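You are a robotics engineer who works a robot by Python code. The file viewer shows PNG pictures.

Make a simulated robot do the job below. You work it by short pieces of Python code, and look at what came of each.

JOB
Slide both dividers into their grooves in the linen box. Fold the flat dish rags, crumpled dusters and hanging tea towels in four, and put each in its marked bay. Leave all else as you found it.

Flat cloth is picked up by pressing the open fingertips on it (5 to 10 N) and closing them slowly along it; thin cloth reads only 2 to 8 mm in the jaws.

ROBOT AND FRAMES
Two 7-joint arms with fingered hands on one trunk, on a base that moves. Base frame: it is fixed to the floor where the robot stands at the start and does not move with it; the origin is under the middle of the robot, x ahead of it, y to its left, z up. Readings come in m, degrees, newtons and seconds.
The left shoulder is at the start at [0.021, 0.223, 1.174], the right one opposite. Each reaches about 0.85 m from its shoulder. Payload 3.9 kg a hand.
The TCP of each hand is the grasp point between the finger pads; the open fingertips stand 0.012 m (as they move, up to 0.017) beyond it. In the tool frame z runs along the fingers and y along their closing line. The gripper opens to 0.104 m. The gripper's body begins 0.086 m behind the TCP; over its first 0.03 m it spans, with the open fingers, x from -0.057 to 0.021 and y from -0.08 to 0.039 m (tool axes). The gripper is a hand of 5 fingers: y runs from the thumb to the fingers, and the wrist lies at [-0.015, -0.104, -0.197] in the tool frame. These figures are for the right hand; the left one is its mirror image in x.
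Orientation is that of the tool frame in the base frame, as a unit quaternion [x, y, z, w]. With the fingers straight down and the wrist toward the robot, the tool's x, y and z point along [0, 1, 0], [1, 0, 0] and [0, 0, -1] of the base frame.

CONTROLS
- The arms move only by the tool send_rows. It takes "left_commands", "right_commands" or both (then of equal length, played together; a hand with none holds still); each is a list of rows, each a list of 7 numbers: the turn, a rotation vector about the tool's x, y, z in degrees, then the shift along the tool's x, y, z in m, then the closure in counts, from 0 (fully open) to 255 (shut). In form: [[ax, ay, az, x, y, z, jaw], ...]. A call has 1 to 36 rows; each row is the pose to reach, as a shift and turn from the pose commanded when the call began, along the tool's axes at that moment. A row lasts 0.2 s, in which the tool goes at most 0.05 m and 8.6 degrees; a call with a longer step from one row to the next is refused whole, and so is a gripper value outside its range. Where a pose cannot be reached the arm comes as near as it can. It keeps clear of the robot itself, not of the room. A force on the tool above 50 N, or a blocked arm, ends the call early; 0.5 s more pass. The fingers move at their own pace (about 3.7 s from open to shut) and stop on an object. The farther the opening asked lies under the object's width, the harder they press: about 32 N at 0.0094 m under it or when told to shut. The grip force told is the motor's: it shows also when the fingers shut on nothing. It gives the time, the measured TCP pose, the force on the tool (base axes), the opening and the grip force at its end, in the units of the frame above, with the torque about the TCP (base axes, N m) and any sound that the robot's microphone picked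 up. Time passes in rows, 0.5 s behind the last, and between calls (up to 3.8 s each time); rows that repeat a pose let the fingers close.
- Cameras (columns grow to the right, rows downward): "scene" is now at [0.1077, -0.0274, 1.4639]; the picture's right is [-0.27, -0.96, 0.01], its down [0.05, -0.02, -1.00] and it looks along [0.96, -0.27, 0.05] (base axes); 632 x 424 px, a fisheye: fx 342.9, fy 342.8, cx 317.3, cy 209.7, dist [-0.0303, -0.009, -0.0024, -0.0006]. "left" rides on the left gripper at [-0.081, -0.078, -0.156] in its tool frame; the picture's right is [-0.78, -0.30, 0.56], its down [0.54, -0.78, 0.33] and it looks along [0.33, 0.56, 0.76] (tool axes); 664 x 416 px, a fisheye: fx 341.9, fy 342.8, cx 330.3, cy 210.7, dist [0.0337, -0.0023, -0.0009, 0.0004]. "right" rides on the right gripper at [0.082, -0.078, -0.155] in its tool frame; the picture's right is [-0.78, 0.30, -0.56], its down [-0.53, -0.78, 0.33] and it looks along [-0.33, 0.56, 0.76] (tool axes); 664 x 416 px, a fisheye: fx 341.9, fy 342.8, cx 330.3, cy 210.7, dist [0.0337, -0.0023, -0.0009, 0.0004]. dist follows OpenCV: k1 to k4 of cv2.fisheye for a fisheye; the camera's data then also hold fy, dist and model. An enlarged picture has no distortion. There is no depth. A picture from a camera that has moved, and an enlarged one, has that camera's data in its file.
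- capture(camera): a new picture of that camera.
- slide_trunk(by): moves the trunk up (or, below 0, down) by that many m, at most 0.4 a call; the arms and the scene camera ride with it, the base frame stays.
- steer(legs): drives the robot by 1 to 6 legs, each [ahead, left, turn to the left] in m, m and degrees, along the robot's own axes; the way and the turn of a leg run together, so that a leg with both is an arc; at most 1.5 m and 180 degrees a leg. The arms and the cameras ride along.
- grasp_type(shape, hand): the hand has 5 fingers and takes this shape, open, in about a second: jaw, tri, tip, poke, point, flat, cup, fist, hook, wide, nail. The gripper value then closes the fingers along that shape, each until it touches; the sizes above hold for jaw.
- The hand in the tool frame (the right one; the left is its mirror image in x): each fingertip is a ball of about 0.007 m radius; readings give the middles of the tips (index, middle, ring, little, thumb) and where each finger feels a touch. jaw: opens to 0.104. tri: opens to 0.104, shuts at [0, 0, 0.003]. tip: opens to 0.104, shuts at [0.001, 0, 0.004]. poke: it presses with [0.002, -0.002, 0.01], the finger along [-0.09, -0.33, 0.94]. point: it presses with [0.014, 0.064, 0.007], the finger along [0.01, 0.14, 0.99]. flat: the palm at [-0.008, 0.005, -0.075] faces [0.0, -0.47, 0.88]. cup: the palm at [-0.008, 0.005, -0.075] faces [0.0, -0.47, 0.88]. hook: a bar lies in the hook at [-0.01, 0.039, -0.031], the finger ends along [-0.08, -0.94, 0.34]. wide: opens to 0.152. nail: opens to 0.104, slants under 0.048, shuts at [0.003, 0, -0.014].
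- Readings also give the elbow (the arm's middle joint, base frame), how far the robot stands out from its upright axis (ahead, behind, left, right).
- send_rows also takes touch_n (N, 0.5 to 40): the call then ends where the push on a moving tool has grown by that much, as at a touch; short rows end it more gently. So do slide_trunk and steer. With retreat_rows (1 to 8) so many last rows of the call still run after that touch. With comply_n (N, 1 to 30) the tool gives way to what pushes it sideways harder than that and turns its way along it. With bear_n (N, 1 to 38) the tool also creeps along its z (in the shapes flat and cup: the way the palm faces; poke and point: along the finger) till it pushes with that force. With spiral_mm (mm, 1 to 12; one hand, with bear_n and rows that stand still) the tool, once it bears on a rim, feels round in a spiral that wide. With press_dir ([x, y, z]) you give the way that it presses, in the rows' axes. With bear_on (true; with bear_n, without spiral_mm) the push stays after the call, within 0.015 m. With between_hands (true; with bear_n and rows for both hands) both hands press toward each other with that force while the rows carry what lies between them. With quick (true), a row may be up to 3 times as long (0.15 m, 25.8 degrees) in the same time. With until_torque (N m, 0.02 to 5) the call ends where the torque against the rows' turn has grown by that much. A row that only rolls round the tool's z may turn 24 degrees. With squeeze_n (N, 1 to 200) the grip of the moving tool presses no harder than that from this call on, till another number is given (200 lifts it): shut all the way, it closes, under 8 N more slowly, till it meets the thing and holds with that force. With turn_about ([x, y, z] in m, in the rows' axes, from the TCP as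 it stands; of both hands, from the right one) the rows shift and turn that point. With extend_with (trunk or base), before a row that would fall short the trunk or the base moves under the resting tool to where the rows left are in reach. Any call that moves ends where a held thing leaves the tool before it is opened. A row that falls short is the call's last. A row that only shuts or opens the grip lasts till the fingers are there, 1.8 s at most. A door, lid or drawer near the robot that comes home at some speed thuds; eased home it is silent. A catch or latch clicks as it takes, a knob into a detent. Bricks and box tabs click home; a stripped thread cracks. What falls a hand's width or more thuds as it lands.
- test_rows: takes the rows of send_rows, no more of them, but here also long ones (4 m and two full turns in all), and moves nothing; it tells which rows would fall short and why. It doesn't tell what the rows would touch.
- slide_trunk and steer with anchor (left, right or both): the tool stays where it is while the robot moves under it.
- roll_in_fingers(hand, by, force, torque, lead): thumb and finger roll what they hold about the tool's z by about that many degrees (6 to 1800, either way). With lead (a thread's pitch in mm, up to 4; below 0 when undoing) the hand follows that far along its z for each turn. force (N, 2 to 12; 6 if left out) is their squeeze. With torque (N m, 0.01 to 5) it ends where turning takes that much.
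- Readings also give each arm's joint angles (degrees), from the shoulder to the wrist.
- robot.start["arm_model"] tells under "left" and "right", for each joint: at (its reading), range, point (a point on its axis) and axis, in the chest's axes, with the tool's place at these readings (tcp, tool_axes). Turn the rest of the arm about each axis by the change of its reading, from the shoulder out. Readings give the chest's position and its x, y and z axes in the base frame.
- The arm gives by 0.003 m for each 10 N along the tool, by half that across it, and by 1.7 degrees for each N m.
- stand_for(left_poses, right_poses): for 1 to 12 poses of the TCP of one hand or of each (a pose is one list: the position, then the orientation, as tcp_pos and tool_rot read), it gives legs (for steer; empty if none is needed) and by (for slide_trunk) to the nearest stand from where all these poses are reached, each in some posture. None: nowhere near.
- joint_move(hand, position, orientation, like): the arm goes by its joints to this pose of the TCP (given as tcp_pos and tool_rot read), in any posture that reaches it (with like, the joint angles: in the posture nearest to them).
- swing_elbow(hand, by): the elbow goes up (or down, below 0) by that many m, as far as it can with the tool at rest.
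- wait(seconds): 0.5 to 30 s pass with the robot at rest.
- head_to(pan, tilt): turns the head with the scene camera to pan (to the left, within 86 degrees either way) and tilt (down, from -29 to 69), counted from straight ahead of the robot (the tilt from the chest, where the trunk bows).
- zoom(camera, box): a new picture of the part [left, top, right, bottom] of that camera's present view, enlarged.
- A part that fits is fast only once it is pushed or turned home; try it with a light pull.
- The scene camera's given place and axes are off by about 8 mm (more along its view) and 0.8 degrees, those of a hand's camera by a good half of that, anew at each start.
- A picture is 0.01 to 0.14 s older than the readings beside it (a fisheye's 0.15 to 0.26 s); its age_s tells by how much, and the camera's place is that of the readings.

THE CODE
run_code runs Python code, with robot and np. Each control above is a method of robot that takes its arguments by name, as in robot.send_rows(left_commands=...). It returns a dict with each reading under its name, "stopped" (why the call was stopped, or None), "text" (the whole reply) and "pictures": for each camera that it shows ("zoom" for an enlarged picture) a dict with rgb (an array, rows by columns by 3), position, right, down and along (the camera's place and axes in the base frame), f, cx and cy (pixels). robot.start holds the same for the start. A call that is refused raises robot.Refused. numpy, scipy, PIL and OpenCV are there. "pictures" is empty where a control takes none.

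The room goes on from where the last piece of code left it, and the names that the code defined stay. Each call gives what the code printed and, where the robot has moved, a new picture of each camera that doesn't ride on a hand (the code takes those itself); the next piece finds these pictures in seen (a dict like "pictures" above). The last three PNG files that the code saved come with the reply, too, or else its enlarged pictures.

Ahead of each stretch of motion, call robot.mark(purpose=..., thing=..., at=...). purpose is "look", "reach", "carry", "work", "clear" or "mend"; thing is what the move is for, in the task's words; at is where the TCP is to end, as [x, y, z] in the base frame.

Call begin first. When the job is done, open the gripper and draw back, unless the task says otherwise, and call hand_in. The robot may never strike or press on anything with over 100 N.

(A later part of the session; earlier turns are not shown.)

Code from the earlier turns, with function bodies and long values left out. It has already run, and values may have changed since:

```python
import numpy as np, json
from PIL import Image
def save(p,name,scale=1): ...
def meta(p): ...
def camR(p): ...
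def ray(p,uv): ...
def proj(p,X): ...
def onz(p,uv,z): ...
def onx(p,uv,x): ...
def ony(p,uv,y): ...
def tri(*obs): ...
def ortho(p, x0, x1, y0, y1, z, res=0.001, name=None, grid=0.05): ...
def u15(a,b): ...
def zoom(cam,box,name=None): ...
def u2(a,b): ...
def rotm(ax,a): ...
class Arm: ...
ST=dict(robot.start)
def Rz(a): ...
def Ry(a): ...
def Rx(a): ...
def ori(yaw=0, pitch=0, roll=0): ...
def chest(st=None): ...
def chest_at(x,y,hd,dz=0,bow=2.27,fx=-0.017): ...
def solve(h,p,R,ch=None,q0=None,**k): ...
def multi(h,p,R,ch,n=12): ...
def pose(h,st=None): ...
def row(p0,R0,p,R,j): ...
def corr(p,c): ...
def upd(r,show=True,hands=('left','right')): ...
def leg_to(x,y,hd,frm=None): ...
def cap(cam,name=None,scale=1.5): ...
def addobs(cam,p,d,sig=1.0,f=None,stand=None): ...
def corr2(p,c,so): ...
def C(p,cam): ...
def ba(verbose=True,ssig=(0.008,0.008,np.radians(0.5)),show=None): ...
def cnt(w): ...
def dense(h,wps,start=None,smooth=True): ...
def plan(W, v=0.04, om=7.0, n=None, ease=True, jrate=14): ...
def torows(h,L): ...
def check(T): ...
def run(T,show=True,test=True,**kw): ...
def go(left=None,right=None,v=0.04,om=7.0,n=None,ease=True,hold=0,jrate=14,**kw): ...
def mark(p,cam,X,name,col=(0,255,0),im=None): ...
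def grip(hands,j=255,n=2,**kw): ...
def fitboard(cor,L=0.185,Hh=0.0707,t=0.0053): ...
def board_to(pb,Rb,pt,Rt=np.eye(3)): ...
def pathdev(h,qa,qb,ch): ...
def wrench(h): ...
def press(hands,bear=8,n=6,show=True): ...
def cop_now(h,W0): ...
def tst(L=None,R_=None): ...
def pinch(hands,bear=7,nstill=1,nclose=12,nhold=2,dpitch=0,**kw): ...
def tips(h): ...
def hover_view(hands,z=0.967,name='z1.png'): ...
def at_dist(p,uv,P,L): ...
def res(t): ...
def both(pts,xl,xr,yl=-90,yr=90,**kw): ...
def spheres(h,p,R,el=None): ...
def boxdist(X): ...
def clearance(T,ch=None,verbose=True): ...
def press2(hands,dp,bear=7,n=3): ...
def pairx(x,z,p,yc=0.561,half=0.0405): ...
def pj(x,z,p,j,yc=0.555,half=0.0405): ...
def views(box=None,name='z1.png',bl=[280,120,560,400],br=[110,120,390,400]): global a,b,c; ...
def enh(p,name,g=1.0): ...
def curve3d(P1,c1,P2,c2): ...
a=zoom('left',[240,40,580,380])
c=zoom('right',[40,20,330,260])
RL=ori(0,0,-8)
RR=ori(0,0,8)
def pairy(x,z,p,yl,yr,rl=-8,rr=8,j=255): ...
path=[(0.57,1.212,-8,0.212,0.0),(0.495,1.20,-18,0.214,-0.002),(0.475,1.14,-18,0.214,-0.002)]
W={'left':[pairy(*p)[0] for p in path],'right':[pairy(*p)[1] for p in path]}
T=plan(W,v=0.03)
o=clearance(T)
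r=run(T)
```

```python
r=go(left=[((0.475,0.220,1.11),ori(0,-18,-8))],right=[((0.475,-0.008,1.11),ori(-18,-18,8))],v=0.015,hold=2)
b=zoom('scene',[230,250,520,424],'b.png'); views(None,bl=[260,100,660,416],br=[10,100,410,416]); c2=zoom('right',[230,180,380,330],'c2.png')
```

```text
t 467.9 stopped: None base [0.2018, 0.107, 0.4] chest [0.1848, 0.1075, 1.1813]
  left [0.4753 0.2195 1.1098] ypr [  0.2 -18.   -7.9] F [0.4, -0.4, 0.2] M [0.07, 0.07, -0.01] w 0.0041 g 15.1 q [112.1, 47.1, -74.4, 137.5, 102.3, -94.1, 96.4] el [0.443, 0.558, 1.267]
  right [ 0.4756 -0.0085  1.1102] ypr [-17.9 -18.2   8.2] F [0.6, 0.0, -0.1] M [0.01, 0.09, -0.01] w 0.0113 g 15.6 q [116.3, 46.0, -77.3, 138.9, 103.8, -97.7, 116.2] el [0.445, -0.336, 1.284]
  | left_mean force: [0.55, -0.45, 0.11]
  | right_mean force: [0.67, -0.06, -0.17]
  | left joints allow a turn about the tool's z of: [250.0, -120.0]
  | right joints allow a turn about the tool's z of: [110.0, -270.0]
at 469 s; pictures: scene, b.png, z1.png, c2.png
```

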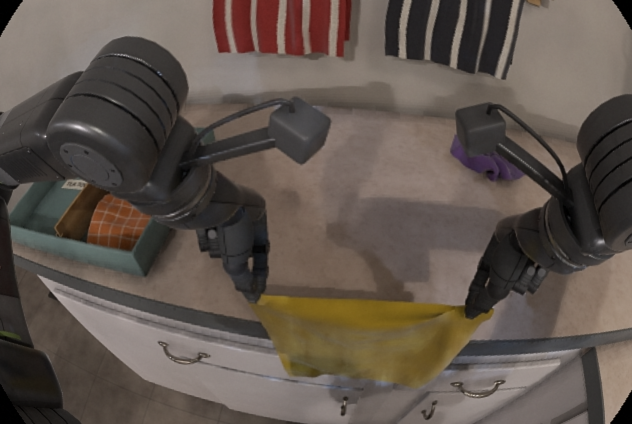

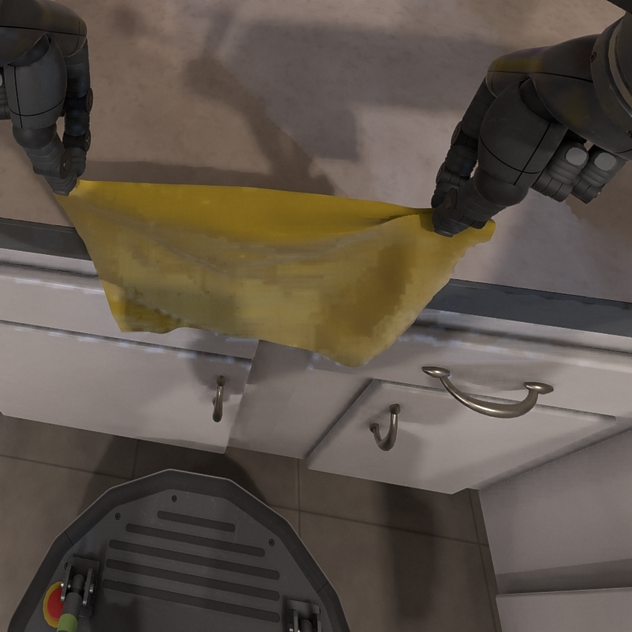

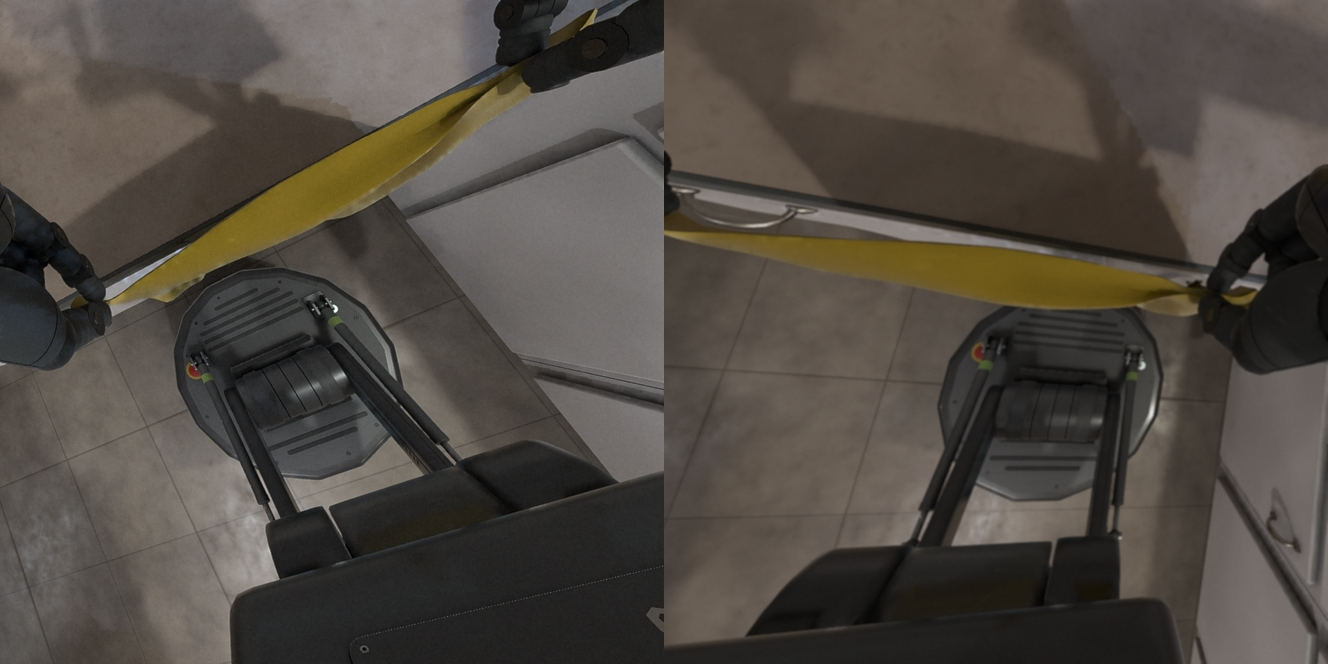

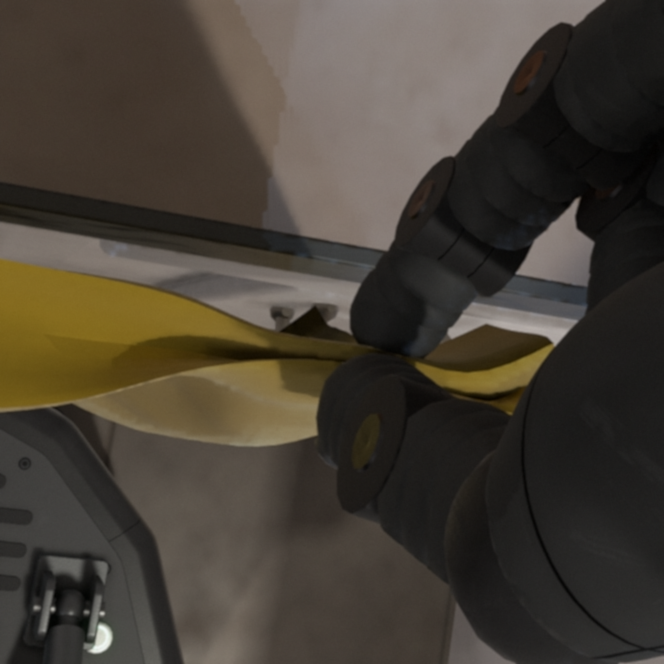

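```python
robot.mark(purpose='work',thing='yellow duster, lay flat',at=[0.755,0.0,0.988])
path=[(0.492,1.05,-24,0.0),(0.525,1.005,-24,0.003),(0.60,0.998,-20,0.02),(0.70,0.995,-20,0.045),(0.757,0.987,-22,0.055)]
W={'left':[((x,0.220+dy,z),ori(0,p,-8)) for x,z,p,dy in path],'right':[((x,-0.008+dy,z),ori(yw,p,8)) for (x,z,p,dy),yw in zip(path,(-18,-15,-10,-3,0))]}
print(tst(W['left'],W['right']))
T=plan(W,v=0.025); o=clearance(T); r=run(T)
s=cap('scene','s.png',2); views(None,bl=[260,100,660,416],br=[10,100,410,416])
```

```text
every row is in reach
rows 17 hands 0.055 (row 8, spheres 11/11) box 0.110 (row 16) top 0.029 wall 0.303 ik 0.0000
t 472.5 stopped: None base [0.2018, 0.107, 0.4] chest [0.1869, 0.1081, 1.1821]
  left [0.7568 0.2747 0.986 ] ypr [ -0.3 -21.8  -8.2] F [0.3, -0.2, 0.1] M [0.02, 0.04, -0.01] w 0.0041 g 14.9 q [92.7, 36.6, -86.7, 80.6, 84.1, -78.0, 47.8] el [0.497, 0.511, 1.186]
  right [0.7569 0.0473 0.9857] ypr [ -0.2 -22.1   7.7] F [0.6, -0.1, 0.0] M [0.01, 0.08, -0.01] w 0.0113 g 14.5 q [94.9, 23.4, -90.3, 76.6, 83.7, -77.5, 58.5] el [0.534, -0.226, 1.197]
  | left joints allow a turn about the tool's z of: [90.0, -90.0]
  | right joints allow a turn about the tool's z of: [80.0, -90.0]
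at 473 s; pictures: scene, s.png, z1.png
```

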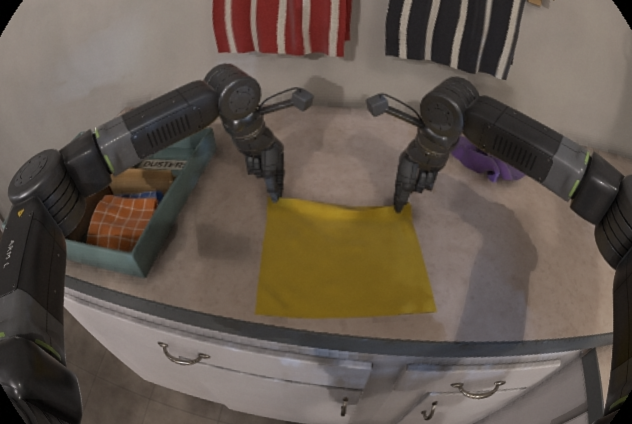

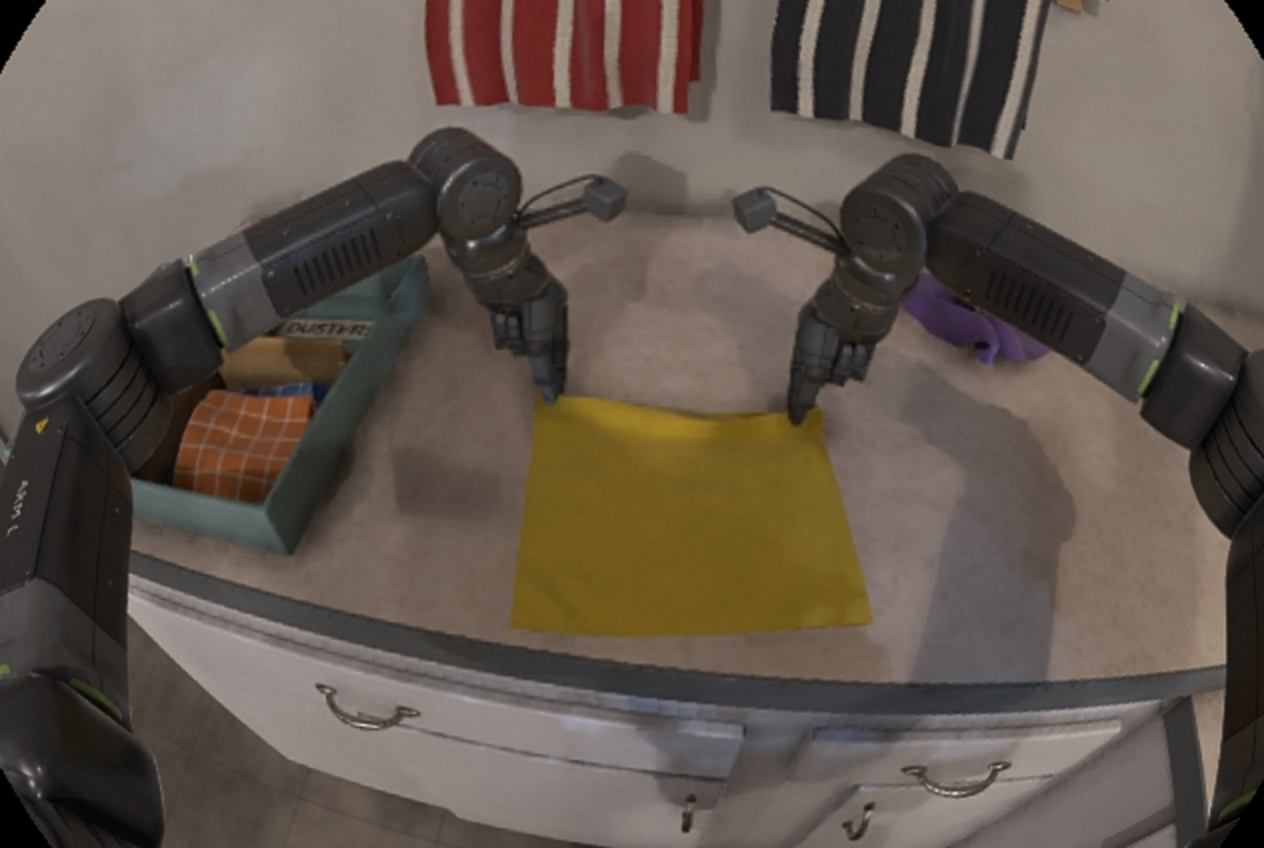

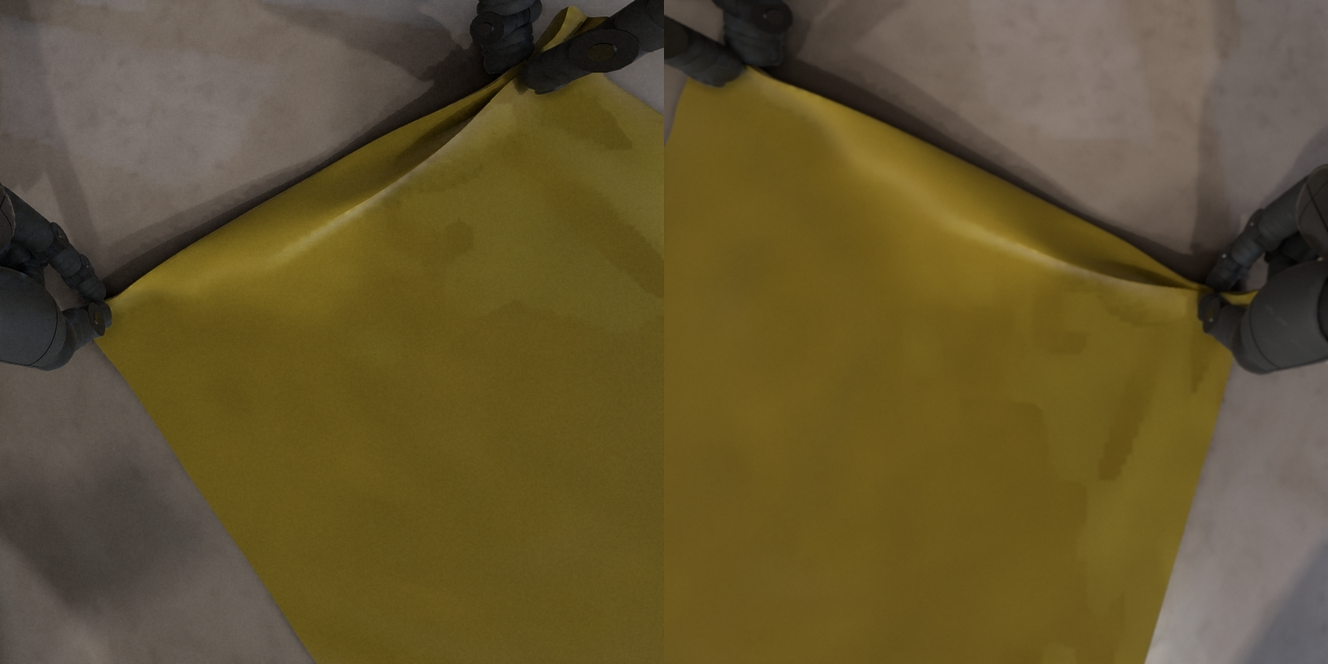

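```python
robot.mark(purpose='clear',thing='yellow duster',at=[0.75,0.03,1.05])
j=cnt(0.035)
r=go(left=[((0.763,0.275,0.987),ori(0,-22,-8),j),((0.772,0.275,1.02),ori(0,-18,-8),j),((0.775,0.27,1.06),ori(-20,-10,-6),j)],right=[((0.763,0.047,0.987),ori(0,-22,8),j),((0.772,0.047,1.02),ori(0,-18,8),j),((0.73,0.03,1.06),ori(20,-10,6),j)],v=0.025)
b=zoom('scene',[235,160,455,340]); enh(b,'b.png'); o=ortho(C(b,'scene'),0.50,0.84,-0.01,0.33,0.967,res=0.0004,name='o.png'); views(None,bl=[260,100,660,416],br=[10,100,410,416])
```

```text
t 476.5 stopped: None base [0.2018, 0.107, 0.4] chest [0.1868, 0.1078, 1.1813]
  left [0.7755 0.27   1.0601] ypr [-19.7 -10.5  -6. ] F [0.3, -0.4, 0.0] M [0.06, 0.04, -0.01] w 0.0335 g 0.1 q [98.0, 37.4, -82.9, 80.6, 86.7, -74.9, 26.5] el [0.493, 0.515, 1.211]
  right [0.7292 0.029  1.0602] ypr [ 20.  -10.    6.1] F [0.3, 0.0, -0.1] M [0.01, 0.04, 0.0] w 0.0353 g 0.1 q [101.2, 33.3, -86.8, 92.2, 84.3, -73.9, 43.5] el [0.507, -0.277, 1.227]
  | left joints allow a turn about the tool's z of: [80.0, -120.0]
  | right joints allow a turn about the tool's z of: [120.0, -110.0]
at 476 s; pictures: scene, b.png, o.png, z1.png
```

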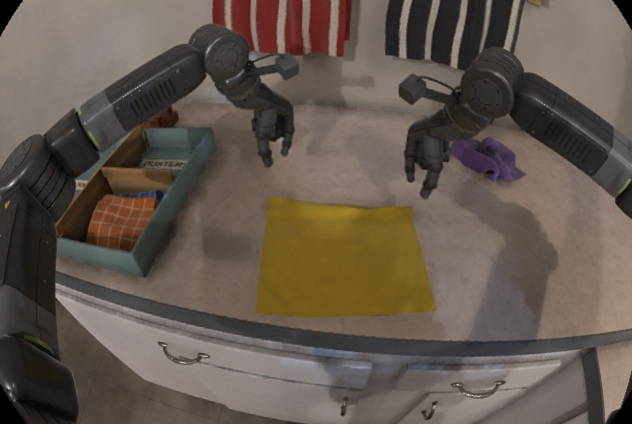

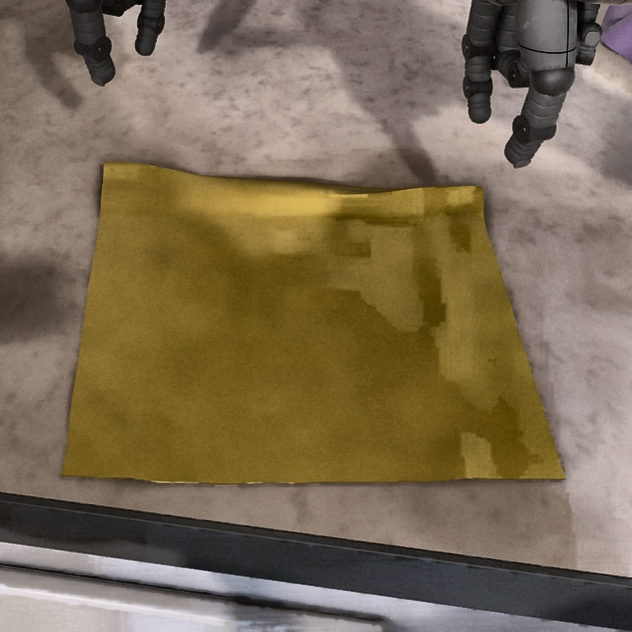

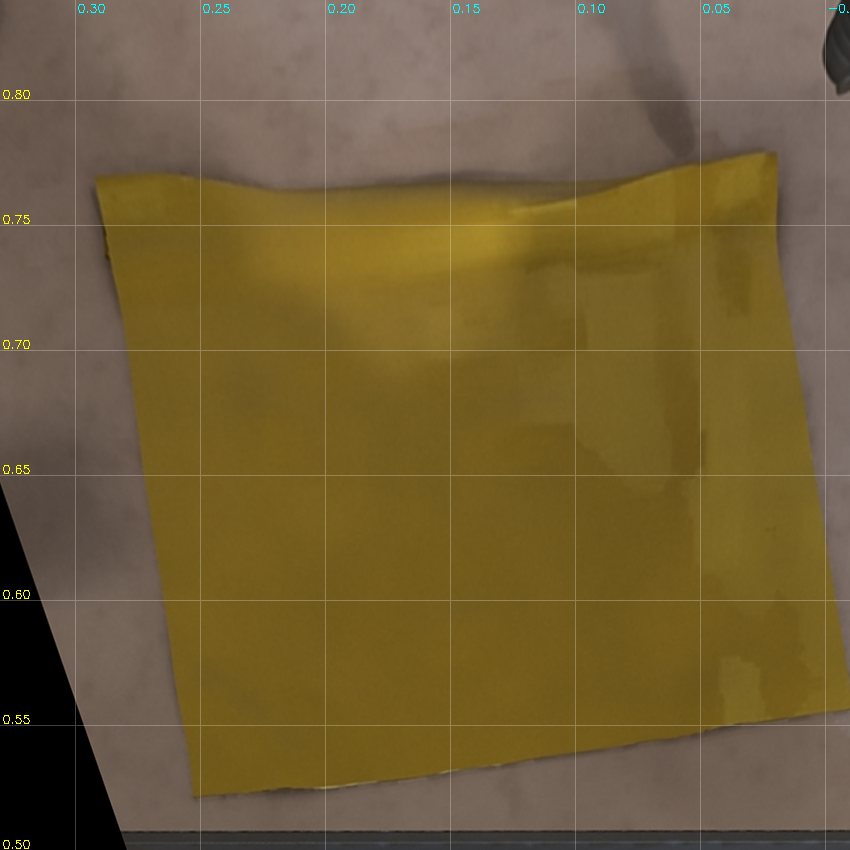

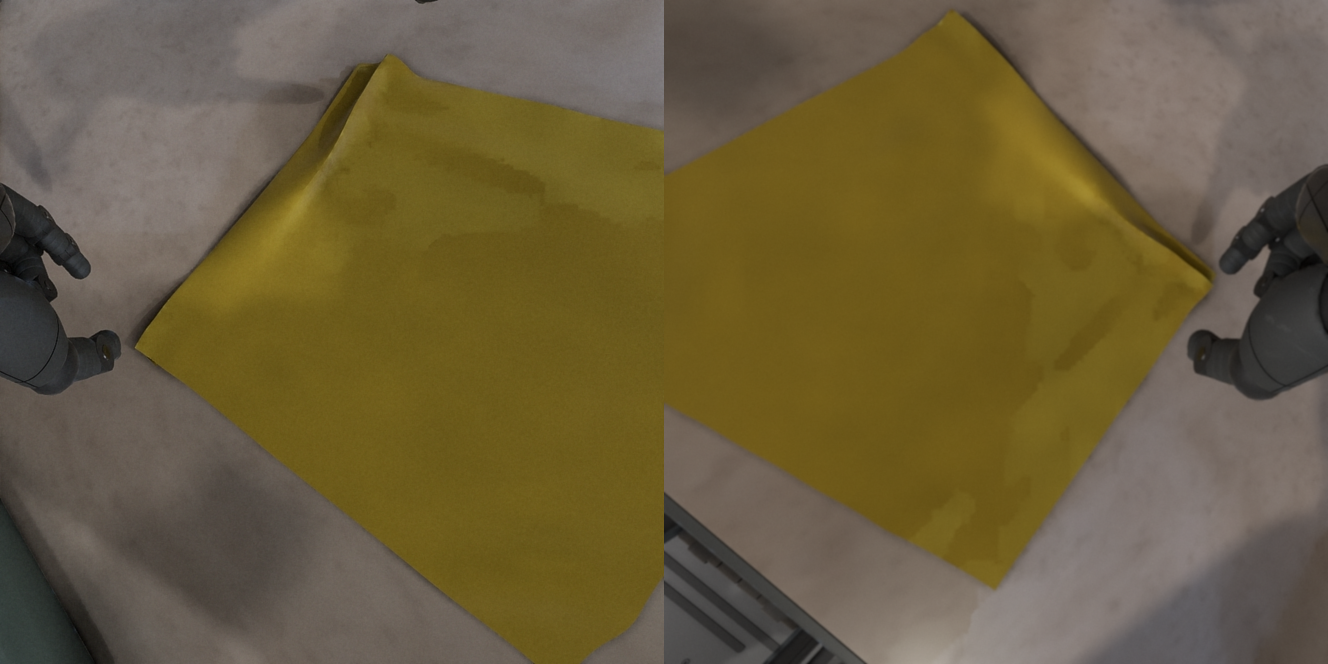

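```python
def pairc(cx,cy,z,th,half,p=0,rl=0,rr=0,j=255):
    e=np.array([-np.sin(np.radians(th)),np.cos(np.radians(th)),0]); c0=np.array([cx,cy,z])
    return (c0+half*e,ori(th,p,rl),j),(c0-half*e,ori(th,p,rr),j)
print(np.array(robot.start['arm_model']['left']['joints'][0]['range']) if isinstance(robot.start['arm_model']['left'],dict) and 'joints' in robot.start['arm_model']['left'] else robot.start['arm_model']['left'])
for nm,args in [('pinch1',(0.6725,0.14,0.978,8,0.1135,0,-8,8)),('start',(0.615,0.22,1.09,-45,0.1135,0,-8,8)),('end',(0.728,0.107,0.988,-45,0.1135,-22,-8,8)),('pinch2',(0.70,0.133,0.978,45,0.043,0,-26,29)),('lift2',(0.70,0.133,1.05,35,0.043,0,-26,29))]:
    L,R_=pairc(*args); print(nm,[ (np.round(solve(h,w[0],w[1])[0]).tolist(),round(solve(h,w[0],w[1])[1],4),round(solve(h,w[0],w[1])[2],1)) for h,w in(('left',L),('right',R_))])
    print('   ',tst([L],[R_])); clearance({'left':[L],'right':[R_]})
```

```text
{'at': [151.03, 14.22, -106.2, 45.42, 112.25, -97.49, 29.79], 'range': [[-66.0, 170.0], [-23.0, 147.0], [-147.0, 147.0], [2.0, 144.0], [-164.0, 164.0], [-115.0, 115.0], [-172.0, 172.0]], 'point': [[0.0393, 0.1543, 0.0005], [0.0393, 0.2238, 0.0005], [0.0853, 0.248, 0.0838], [0.2, 0.2858, 0.2798], [0.2582, 0.255, 0.3534], [0.3784, 0.1542, 0.4864], [0.4133, 0.1542, 0.4439]], 'axis': [[0.0, -1.0, 0.0006], [-0.8752, 0.0003, 0.4838], [-0.4689, -0.2462, -0.8482], [0.8073, 0.2702, -0.5247], [-0.5844, 0.4901, -0.6467], [-0.382, -0.8693, -0.3136], [-0.6336, -0.0007, 0.7737]], 'slides': [False, False, False, False, False, False, False], 'tcp': [0.4908, 0.1392, 0.2936], 'tool_axes': [[-0.0027, 1.0, -0.0013], [0.9992, 0.0027, 0.0404], [0.0404, -0.0012, -0.9992]]}
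pinch1 [([88.0, 49.0, -87.0, 125.0, 51.0, -81.0, 89.0], np.float64(0.0), np.float64(0.0)), ([86.0, 41.0, -84.0, 115.0, 55.0, -72.0, 73.0], np.float64(0.0), np.float64(0.0))]
    every row is in reach
rows 1 hands 0.056 (row 0, spheres 11/11) box 0.104 (row 0) top 0.038 wall 0.391 ik 0.0000
start [([90.0, 54.0, -69.0, 98.0, 99.0, -73.0, 2.0], np.float64(0.0), np.float64(0.0)), ([138.0, -1.0, -105.0, 114.0, 105.0, -90.0, 153.0], np.float64(0.0), np.float64(0.0))]
    every row is in reach
rows 1 hands 0.056 (row 0, spheres 11/11) box 0.141 (row 0) top 0.150 wall 0.376 ik 0.0000
end [([90.0, 10.0, -78.0, 41.0, 90.0, -84.0, -11.0], np.float64(0.0), np.float64(0.0)), ([103.0, 33.0, -98.0, 110.0, 81.0, -87.0, 126.0], np.float64(0.0), np.float64(0.0))]
    every row is in reach
rows 1 hands 0.056 (row 0, spheres 11/11) box 0.126 (row 0) top 0.030 wall 0.243 ik 0.0000
pinch2 [([85.0, 27.0, -89.0, 121.0, 41.0, -103.0, 142.0], np.float64(0.0), np.float64(0.0)), ([72.0, 27.0, -64.0, 79.0, 94.0, -63.0, 7.0], np.float64(0.0), np.float64(0.0))]
    every row is in reach
rows 1 hands 0.038 (row 0, spheres 11/11) box 0.074 (row 0) top 0.028 wall 0.323 ik 0.0000
lift2 [([99.0, 33.0, -90.0, 122.0, 53.0, -93.0, 132.0], np.float64(0.0), np.float64(0.0)), ([81.0, 32.0, -67.0, 88.0, 91.0, -62.0, 27.0], np.float64(0.0), np.float64(0.0))]
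    every row is in reach
rows 1 hands 0.038 (row 0, spheres 11/11) box 0.148 (row 0) top 0.100 wall 0.335 ik 0.0000
at 476 s; pictures: scene
```

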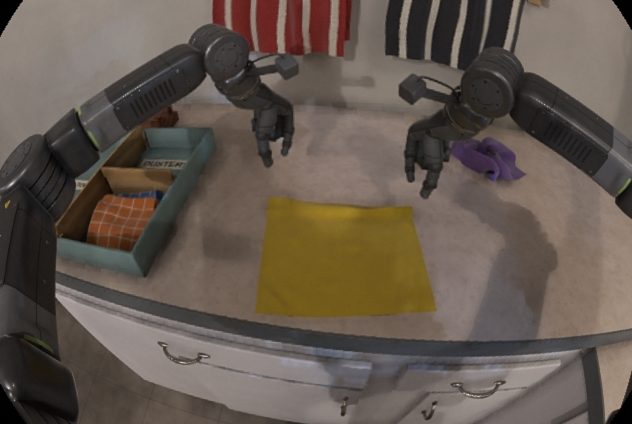

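```python
B=C(b,'scene'); NL=onz(B,(62,476),0.9665); NR=onz(B,(565,480),0.9665); print(NL,NR,np.linalg.norm(NL-NR))
eL=onz(B,(91,275),0.9665)-NL; eR=onz(B,(506,280),0.9665)-NR; eL/=np.linalg.norm(eL); eR/=np.linalg.norm(eR); print(eL,eR)
S2=np.linalg.norm(NL-NR)/2; e2=(NL-NR)/np.linalg.norm(NL-NR)
GL=NL+S2*eL-0.019*e2; GR=NR+S2*eR+0.019*e2; print(GL,GR)
robot.mark(purpose='reach',thing='yellow duster, centre line',at=[GR[0],GR[1],0.978])
j=cnt(0.05); RL=ori(8,-0.3,-8); RR=ori(8,-0.3,8)
W={'left':[((GL[0]+0.02,GL[1]+0.005,1.03),ori(4,-2,-8),j),((GL[0],GL[1],0.987),RL,j)],'right':[((GR[0]+0.005,GR[1]-0.003,1.03),ori(10,-2,8),j),((GR[0],GR[1],0.987),RR,j)]}
T=plan(W,v=0.03); o=clearance(T); r=run(T)
W0={h:wrench(h) for h in('left','right')}
robot.mark(purpose='work',thing='yellow duster, first fold',at=[GR[0],GR[1],0.977])
press2(['left','right'],{'left':0,'right':0},bear=7,n=7)
```

```text
[0.5212 0.2521 0.9665] [ 0.5563 -0.0114  0.9665] 0.26591338317399765
[0.9887 0.15   0.    ] [0.9892 0.1468 0.    ]
[0.6552 0.2532 0.9665] [0.6853 0.0269 0.9665]
rows 7 hands 0.057 (row 6, spheres 11/11) box 0.112 (row 6) top 0.047 wall 0.311 ik 0.0000
t 478.3 stopped: None base [0.2018, 0.107, 0.4] chest [0.1859, 0.108, 1.1815]
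  left [0.6552 0.253  0.9863] ypr [ 7.6  0.1 -8.1] F [0.2, 0.0, 0.1] M [0.01, 0.03, -0.01] w 0.0494 g 0.2 q [91.6, 49.8, -89.7, 125.5, 53.3, -79.4, 89.3] el [0.449, 0.569, 1.179]
  right [0.6849 0.0267 0.9867] ypr [ 8.  -0.3  8. ] F [0.1, -0.1, -0.1] M [0.02, 0.02, -0.02] w 0.0497 g 0.0 q [94.2, 41.3, -92.5, 115.4, 58.3, -68.5, 75.8] el [0.485, -0.315, 1.19]
  | left joints allow a turn about the tool's z of: [240.0, -100.0]
  | right joints allow a turn about the tool's z of: [120.0, -210.0]
t 480.1 stopped: None base [0.2018, 0.107, 0.4] chest [0.1843, 0.1076, 1.1815]
  left [0.656  0.2517 0.9783] ypr [ 7.6 -0.1 -8.3] F [0.3, 0.7, 7.0] M [0.04, 0.25, -0.02] w 0.0502 g 0.1 q [90.5, 49.5, -90.1, 124.9, 52.1, -78.6, 89.4] el [0.45, 0.568, 1.175]
  right [0.6848 0.0286 0.9782] ypr [ 8. -0.  8.] F [0.7, -1.6, 8.4] M [0.0, 0.12, 0.01] w 0.05 g 0.2 q [92.9, 40.9, -92.8, 115.1, 56.6, -68.0, 76.3] el [0.487, -0.314, 1.184]
  | left_mean force: [0.42, 0.15, 4.08]
  | right_mean force: [0.32, -0.84, 3.97]
  | left joints allow a turn about the tool's z of: [240.0, -120.0]
  | right joints allow a turn about the tool's z of: [120.0, -210.0]
left F [0.1 0.7 6.9] cop [ 0.0084 -0.031 ]
right F [ 0.6 -1.5  8.5] cop [-0.0007 -0.012 ]
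at 480 s; pictures: scene
```

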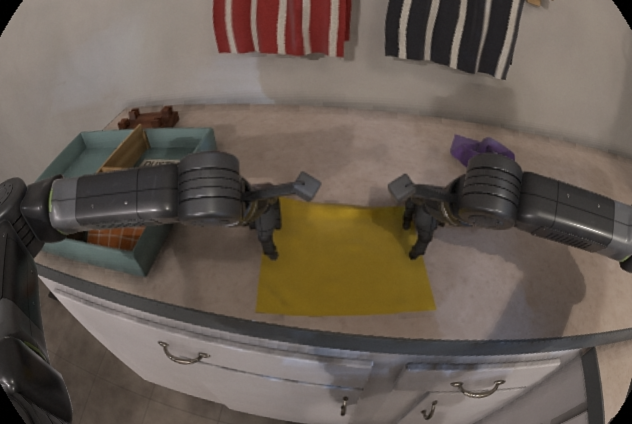

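```python
r=pinch(['left','right'],bear=7,nstill=2,nclose=10,nhold=2,dpitch={'left':-0.7,'right':-0.25},squeeze_n=15)
ok=all(0.0015<ST[h+'_gripper_width']<0.014 for h in('left','right')) and not r['stopped']
if ok:
    hf=np.linalg.norm(pose('left')[0]-pose('right')[0])/2+0.0005; print(hf)
    P=[pairc(0.67,0.14,1.04,7,hf,0,-8,8),pairc(0.66,0.15,1.105,-5,hf,0,-8,8),pairc(0.625,0.18,1.11,-45,hf,0,-8,8)]
    W={'left':[p[0] for p in P],'right':[p[1] for p in P]}
    T=plan(W,v=0.03); o=clearance(T); 
    for h in T: T[h]+=[T[h][-1]]
    r=run(T)
views([240,130,480,350],bl=[260,100,660,416],br=[10,100,410,416])
```

```text
t 486.7 stopped: None base [0.2018, 0.107, 0.4] chest [0.1843, 0.1078, 1.1815]
  left [0.655  0.2514 0.9769] ypr [ 7.5 -0.5 -8.1] F [0.7, -0.9, 6.2] M [0.03, 0.12, 0.01] w 0.0099 g 15.3 q [90.2, 49.3, -89.8, 124.6, 52.7, -79.0, 89.0] el [0.451, 0.567, 1.174]
  right [0.6843 0.0294 0.9767] ypr [ 8.1 -0.1  8.1] F [-0.2, 0.8, 7.4] M [0.03, 0.05, -0.01] w 0.0095 g 15.1 q [92.6, 40.9, -92.6, 115.1, 56.5, -68.0, 76.3] el [0.487, -0.314, 1.183]
  | left_mean force: [0.13, -0.39, 6.93]
  | right_mean force: [0.05, 0.02, 6.76]
  | left joints allow a turn about the tool's z of: [230.0, -100.0]
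  | right joints allow a turn about the tool's z of: [120.0, -210.0]
left tips [-0.001, 0.0069, 0.0013] [-0.0009, -0.0077, 0.0011]
right tips [0.0017, 0.007, 0.0022] [0.0012, -0.0072, 0.0011]
0.11246263885779041
rows 13 hands 0.046 (row 9, spheres 11/11) box 0.114 (row 0) top 0.050 wall 0.367 ik 0.0000
t 489.9 stopped: None base [0.2018, 0.107, 0.4] chest [0.1856, 0.1089, 1.1819]
  left [0.7058 0.2601 1.1063] ypr [-45.    0.1  -8.1] F [-0.5, 0.5, 1.4] M [0.09, 0.04, -0.02] w 0.0092 g 14.9 q [95.6, 47.9, -73.6, 95.3, 99.2, -71.3, 5.8] el [0.455, 0.562, 1.202]
  right [0.5473 0.1003 1.1065] ypr [-45.1   0.2   7.6] F [0.3, -0.1, -0.1] M [0.02, 0.03, -0.02] w 0.0084 g 15.3 q [127.9, 9.1, -96.1, 118.1, 97.2, -103.2, 150.9] el [0.491, -0.146, 1.371]
  | left joints allow a turn about the tool's z of: [90.0, -170.0]
  | right joints allow a turn about the tool's z of: [70.0, -310.0]
at 491 s; pictures: scene, z1.png, b.png
```

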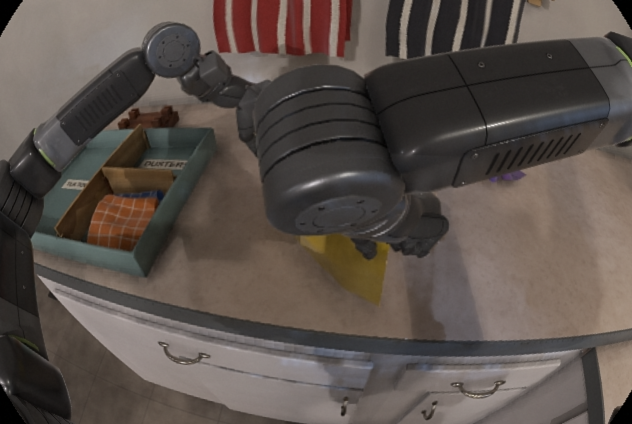

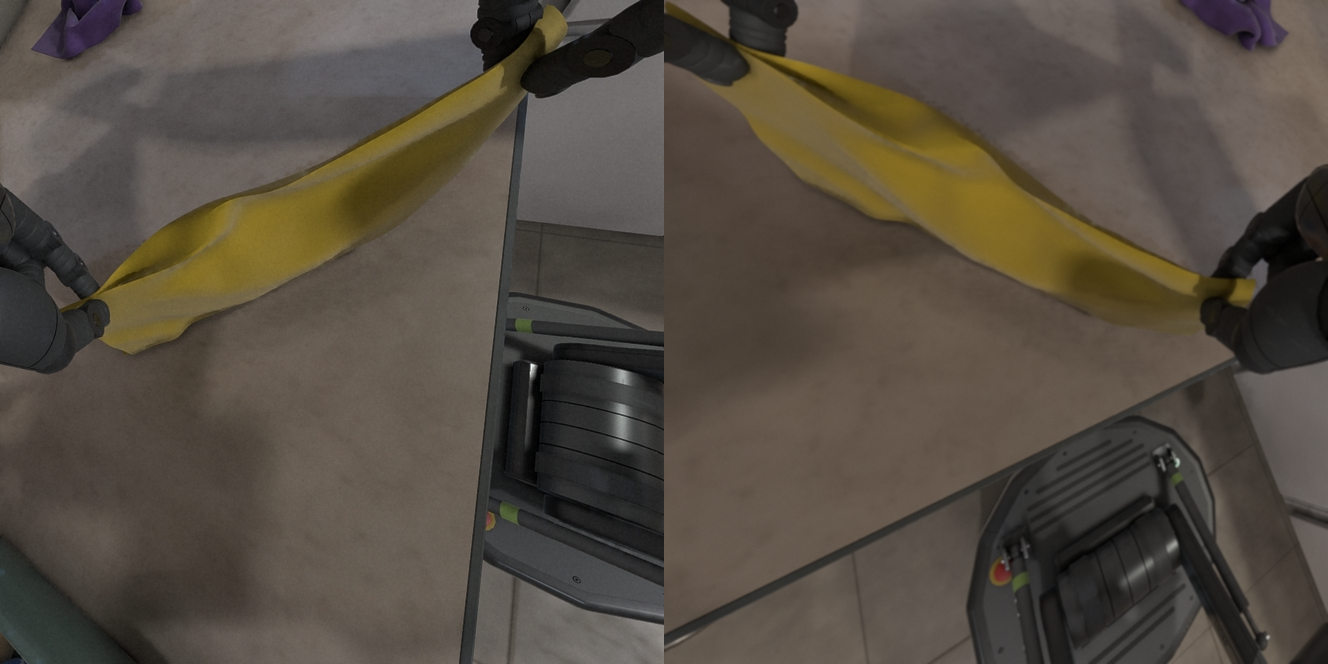

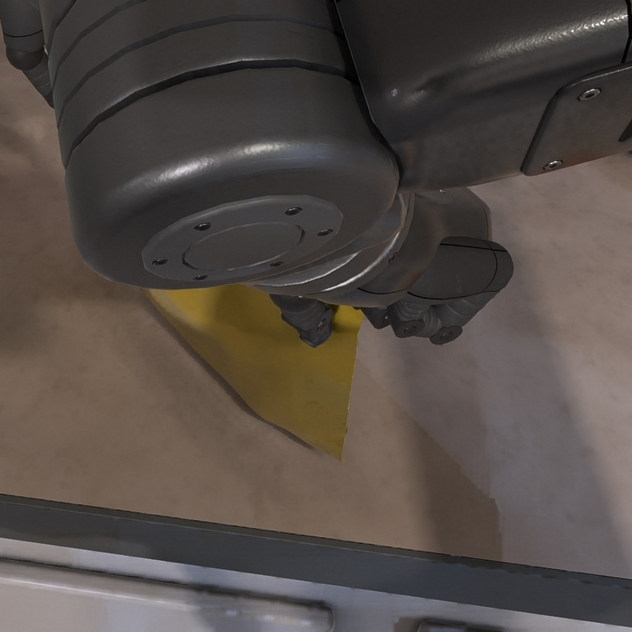

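```python
u=np.array([0.7071,-0.7071]); c0=np.array([0.625,0.18])
pts=[(0.008,1.085,0),(0.025,1.073,0),(0.058,1.060,-3),(0.092,1.044,-8),(0.122,1.024,-14),(0.148,1.002,-20),(0.165,0.988,-23)]
P=[pairc(*(c0+d*u),z,-45,hf+0.001,p,-8,8) for d,z,p in pts]
W={'left':[p[0] for p in P],'right':[p[1] for p in P]}
print(tst(W['left'],W['right']))
T=plan(W,v=0.028); o=clearance(T); r=run(T)
views([260,130,480,350],bl=[260,100,660,416],br=[10,100,410,416])
```

```text
every row is in reach
rows 10 hands 0.055 (row 0, spheres 11/11) box 0.104 (row 4) top 0.029 wall 0.228 ik 0.0000
t 498.0 stopped: None base [0.2017, 0.107, 0.4] chest [0.1868, 0.1071, 1.1815]
  left [0.8231 0.1431 0.9874] ypr [-45.2 -23.1  -8.2] F [0.6, -0.7, -0.1] M [0.11, 0.09, -0.03] w 0.0089 g 15.2 q [93.8, -7.0, -83.6, 13.4, 96.5, -83.1, -21.4] el [0.546, 0.273, 1.193]
  right [ 0.6611 -0.0166  0.9866] ypr [-44.6 -23.3   8. ] F [0.3, -0.3, 0.0] M [0.04, 0.06, -0.01] w 0.0083 g 15.3 q [110.4, 38.0, -108.4, 108.9, 86.0, -78.8, 119.4] el [0.484, -0.301, 1.26]
  | left joints allow a turn about the tool's z of: [0.0, -60.0]
  | right joints allow a turn about the tool's z of: [110.0, -250.0]
at 499 s; pictures: scene, z1.png, b.png
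```

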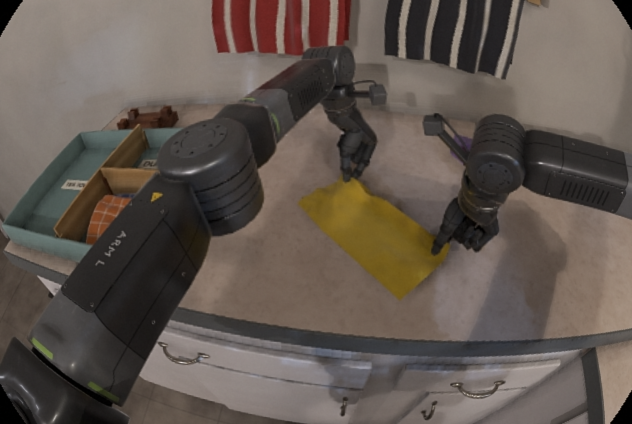

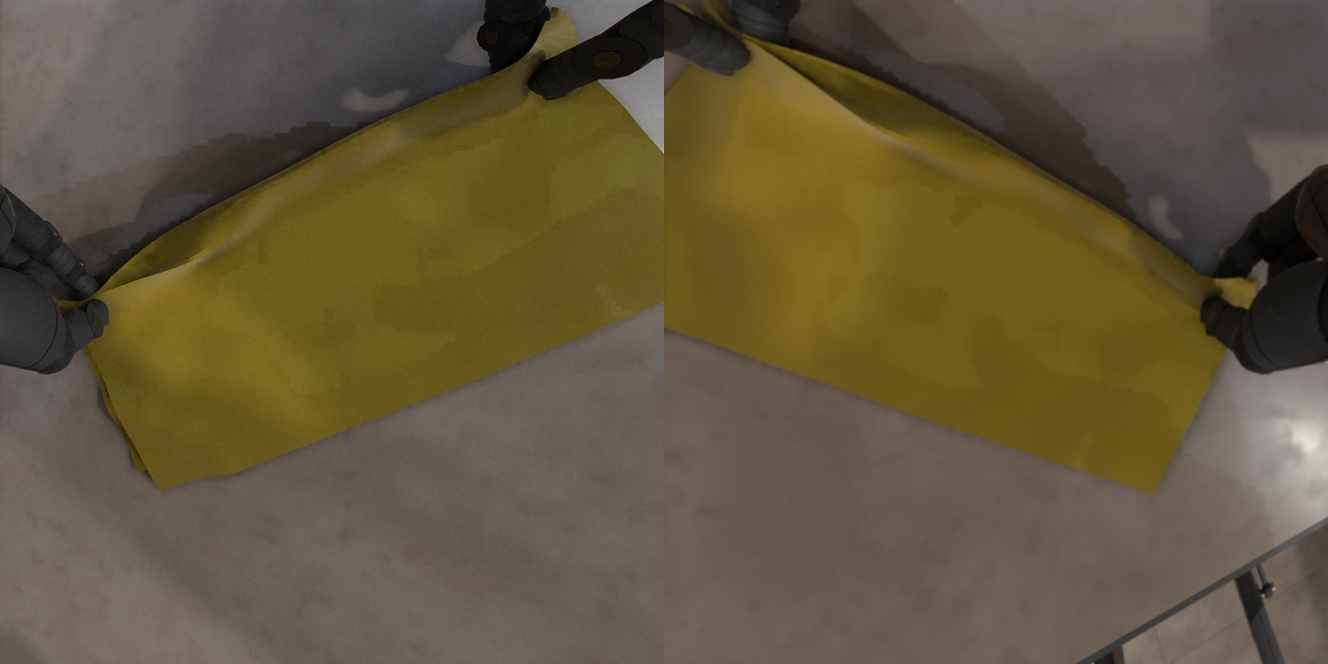

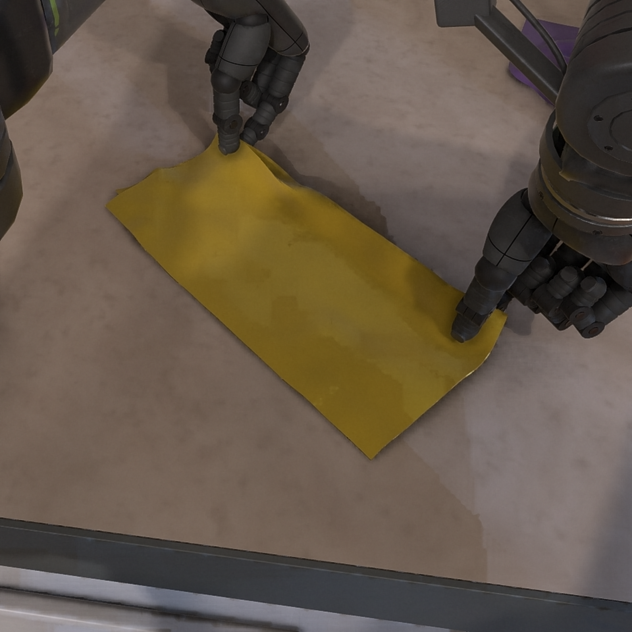

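```python
robot.mark(purpose='clear',thing='yellow duster',at=[0.66,-0.02,1.03])
j=cnt(0.03)
P=[pairc(*(c0+0.167*u),0.991,-45,hf+0.001,-23,-8,8,j),pairc(*(c0+0.172*u),1.03,-45,hf+0.001,-15,-8,8,j)]
r=go(left=[p[0] for p in P],right=[p[1] for p in P],v=0.02)
robot.mark(purpose='reach',thing='yellow duster, middle line of the half',at=[0.745,0.06,0.98])
j=cnt(0.065)
P=[pairc(0.725,0.08,1.06,-10,0.10,-5,-15,15,j),pairc(0.715,0.09,1.05,30,0.075,0,-24,26,j),pairc(0.713,0.092,1.02,45,0.06,-0.3,-26,29,j)]
W={'left':[p[0] for p in P],'right':[p[1] for p in P]}
T=plan(W); o=clearance(T); assert o[:,0].min()>0.02; r=run(T)
views([260,130,480,350],bl=[260,60,660,416],br=[10,60,410,416])
o1=ortho(C(a,'left'),0.54,0.88,-0.07,0.26,0.970,res=0.0005,name='o.png');o2=ortho(C(c,'right'),0.54,0.88,-0.07,0.26,0.970,res=0.0005,name='o2.png')
Image.fromarray(np.hstack([np.array(Image.open('o.png')),np.array(Image.open('o2.png'))])).save('o.png'); Image.fromarray(np.hstack([enh(a,None),enh(c,None)])).save('z1.png'); enh(b,'b.png')
```

```text
t 502.1 stopped: None base [0.2018, 0.107, 0.4] chest [0.1871, 0.1066, 1.1806]
  left [0.8253 0.1391 1.0304] ypr [-44.8 -15.3  -7.8] F [0.6, -0.5, 0.0] M [0.08, 0.07, -0.04] w 0.0314 g 0.0 q [95.7, 5.3, -81.1, 37.0, 96.1, -78.5, -10.3] el [0.55, 0.343, 1.204]
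  right [ 0.6659 -0.0212  1.0306] ypr [-45.2 -15.2   8. ] F [0.2, -0.3, -0.3] M [0.04, 0.04, -0.02] w 0.0277 g 0.0 q [117.1, 35.8, -108.5, 110.8, 85.1, -84.4, 122.3] el [0.48, -0.29, 1.292]
  | left joints allow a turn about the tool's z of: [10.0, -80.0]
  | right joints allow a turn about the tool's z of: [100.0, -260.0]
rows 17 hands 0.054 (row 0, spheres 11/11) box 0.114 (row 3) top 0.070 wall 0.239 ik 0.0000
t 506.7 stopped: None base [0.2018, 0.107, 0.4] chest [0.1864, 0.1069, 1.182]
  left [0.671  0.1341 1.0196] ypr [ 44.9  -0.7 -26.2] F [0.2, -0.2, 0.4] M [0.02, 0.05, 0.01] w 0.0627 g 0.0 q [96.4, 21.9, -92.4, 117.7, 51.6, -101.5, 145.9] el [0.533, 0.436, 1.205]
  right [0.7563 0.049  1.0198] ypr [45.2 -0.3 28.9] F [0.6, -0.3, -0.2] M [0.05, 0.07, 0.03] w 0.0668 g 0.1 q [91.3, 33.1, -87.7, 72.1, 120.7, -57.7, -5.0] el [0.511, -0.276, 1.179]
  | left joints allow a turn about the tool's z of: [360.0, -40.0]
  | right joints allow a turn about the tool's z of: [130.0, -50.0]
at 507 s; pictures: scene, o.png, z1.png, b.png
```

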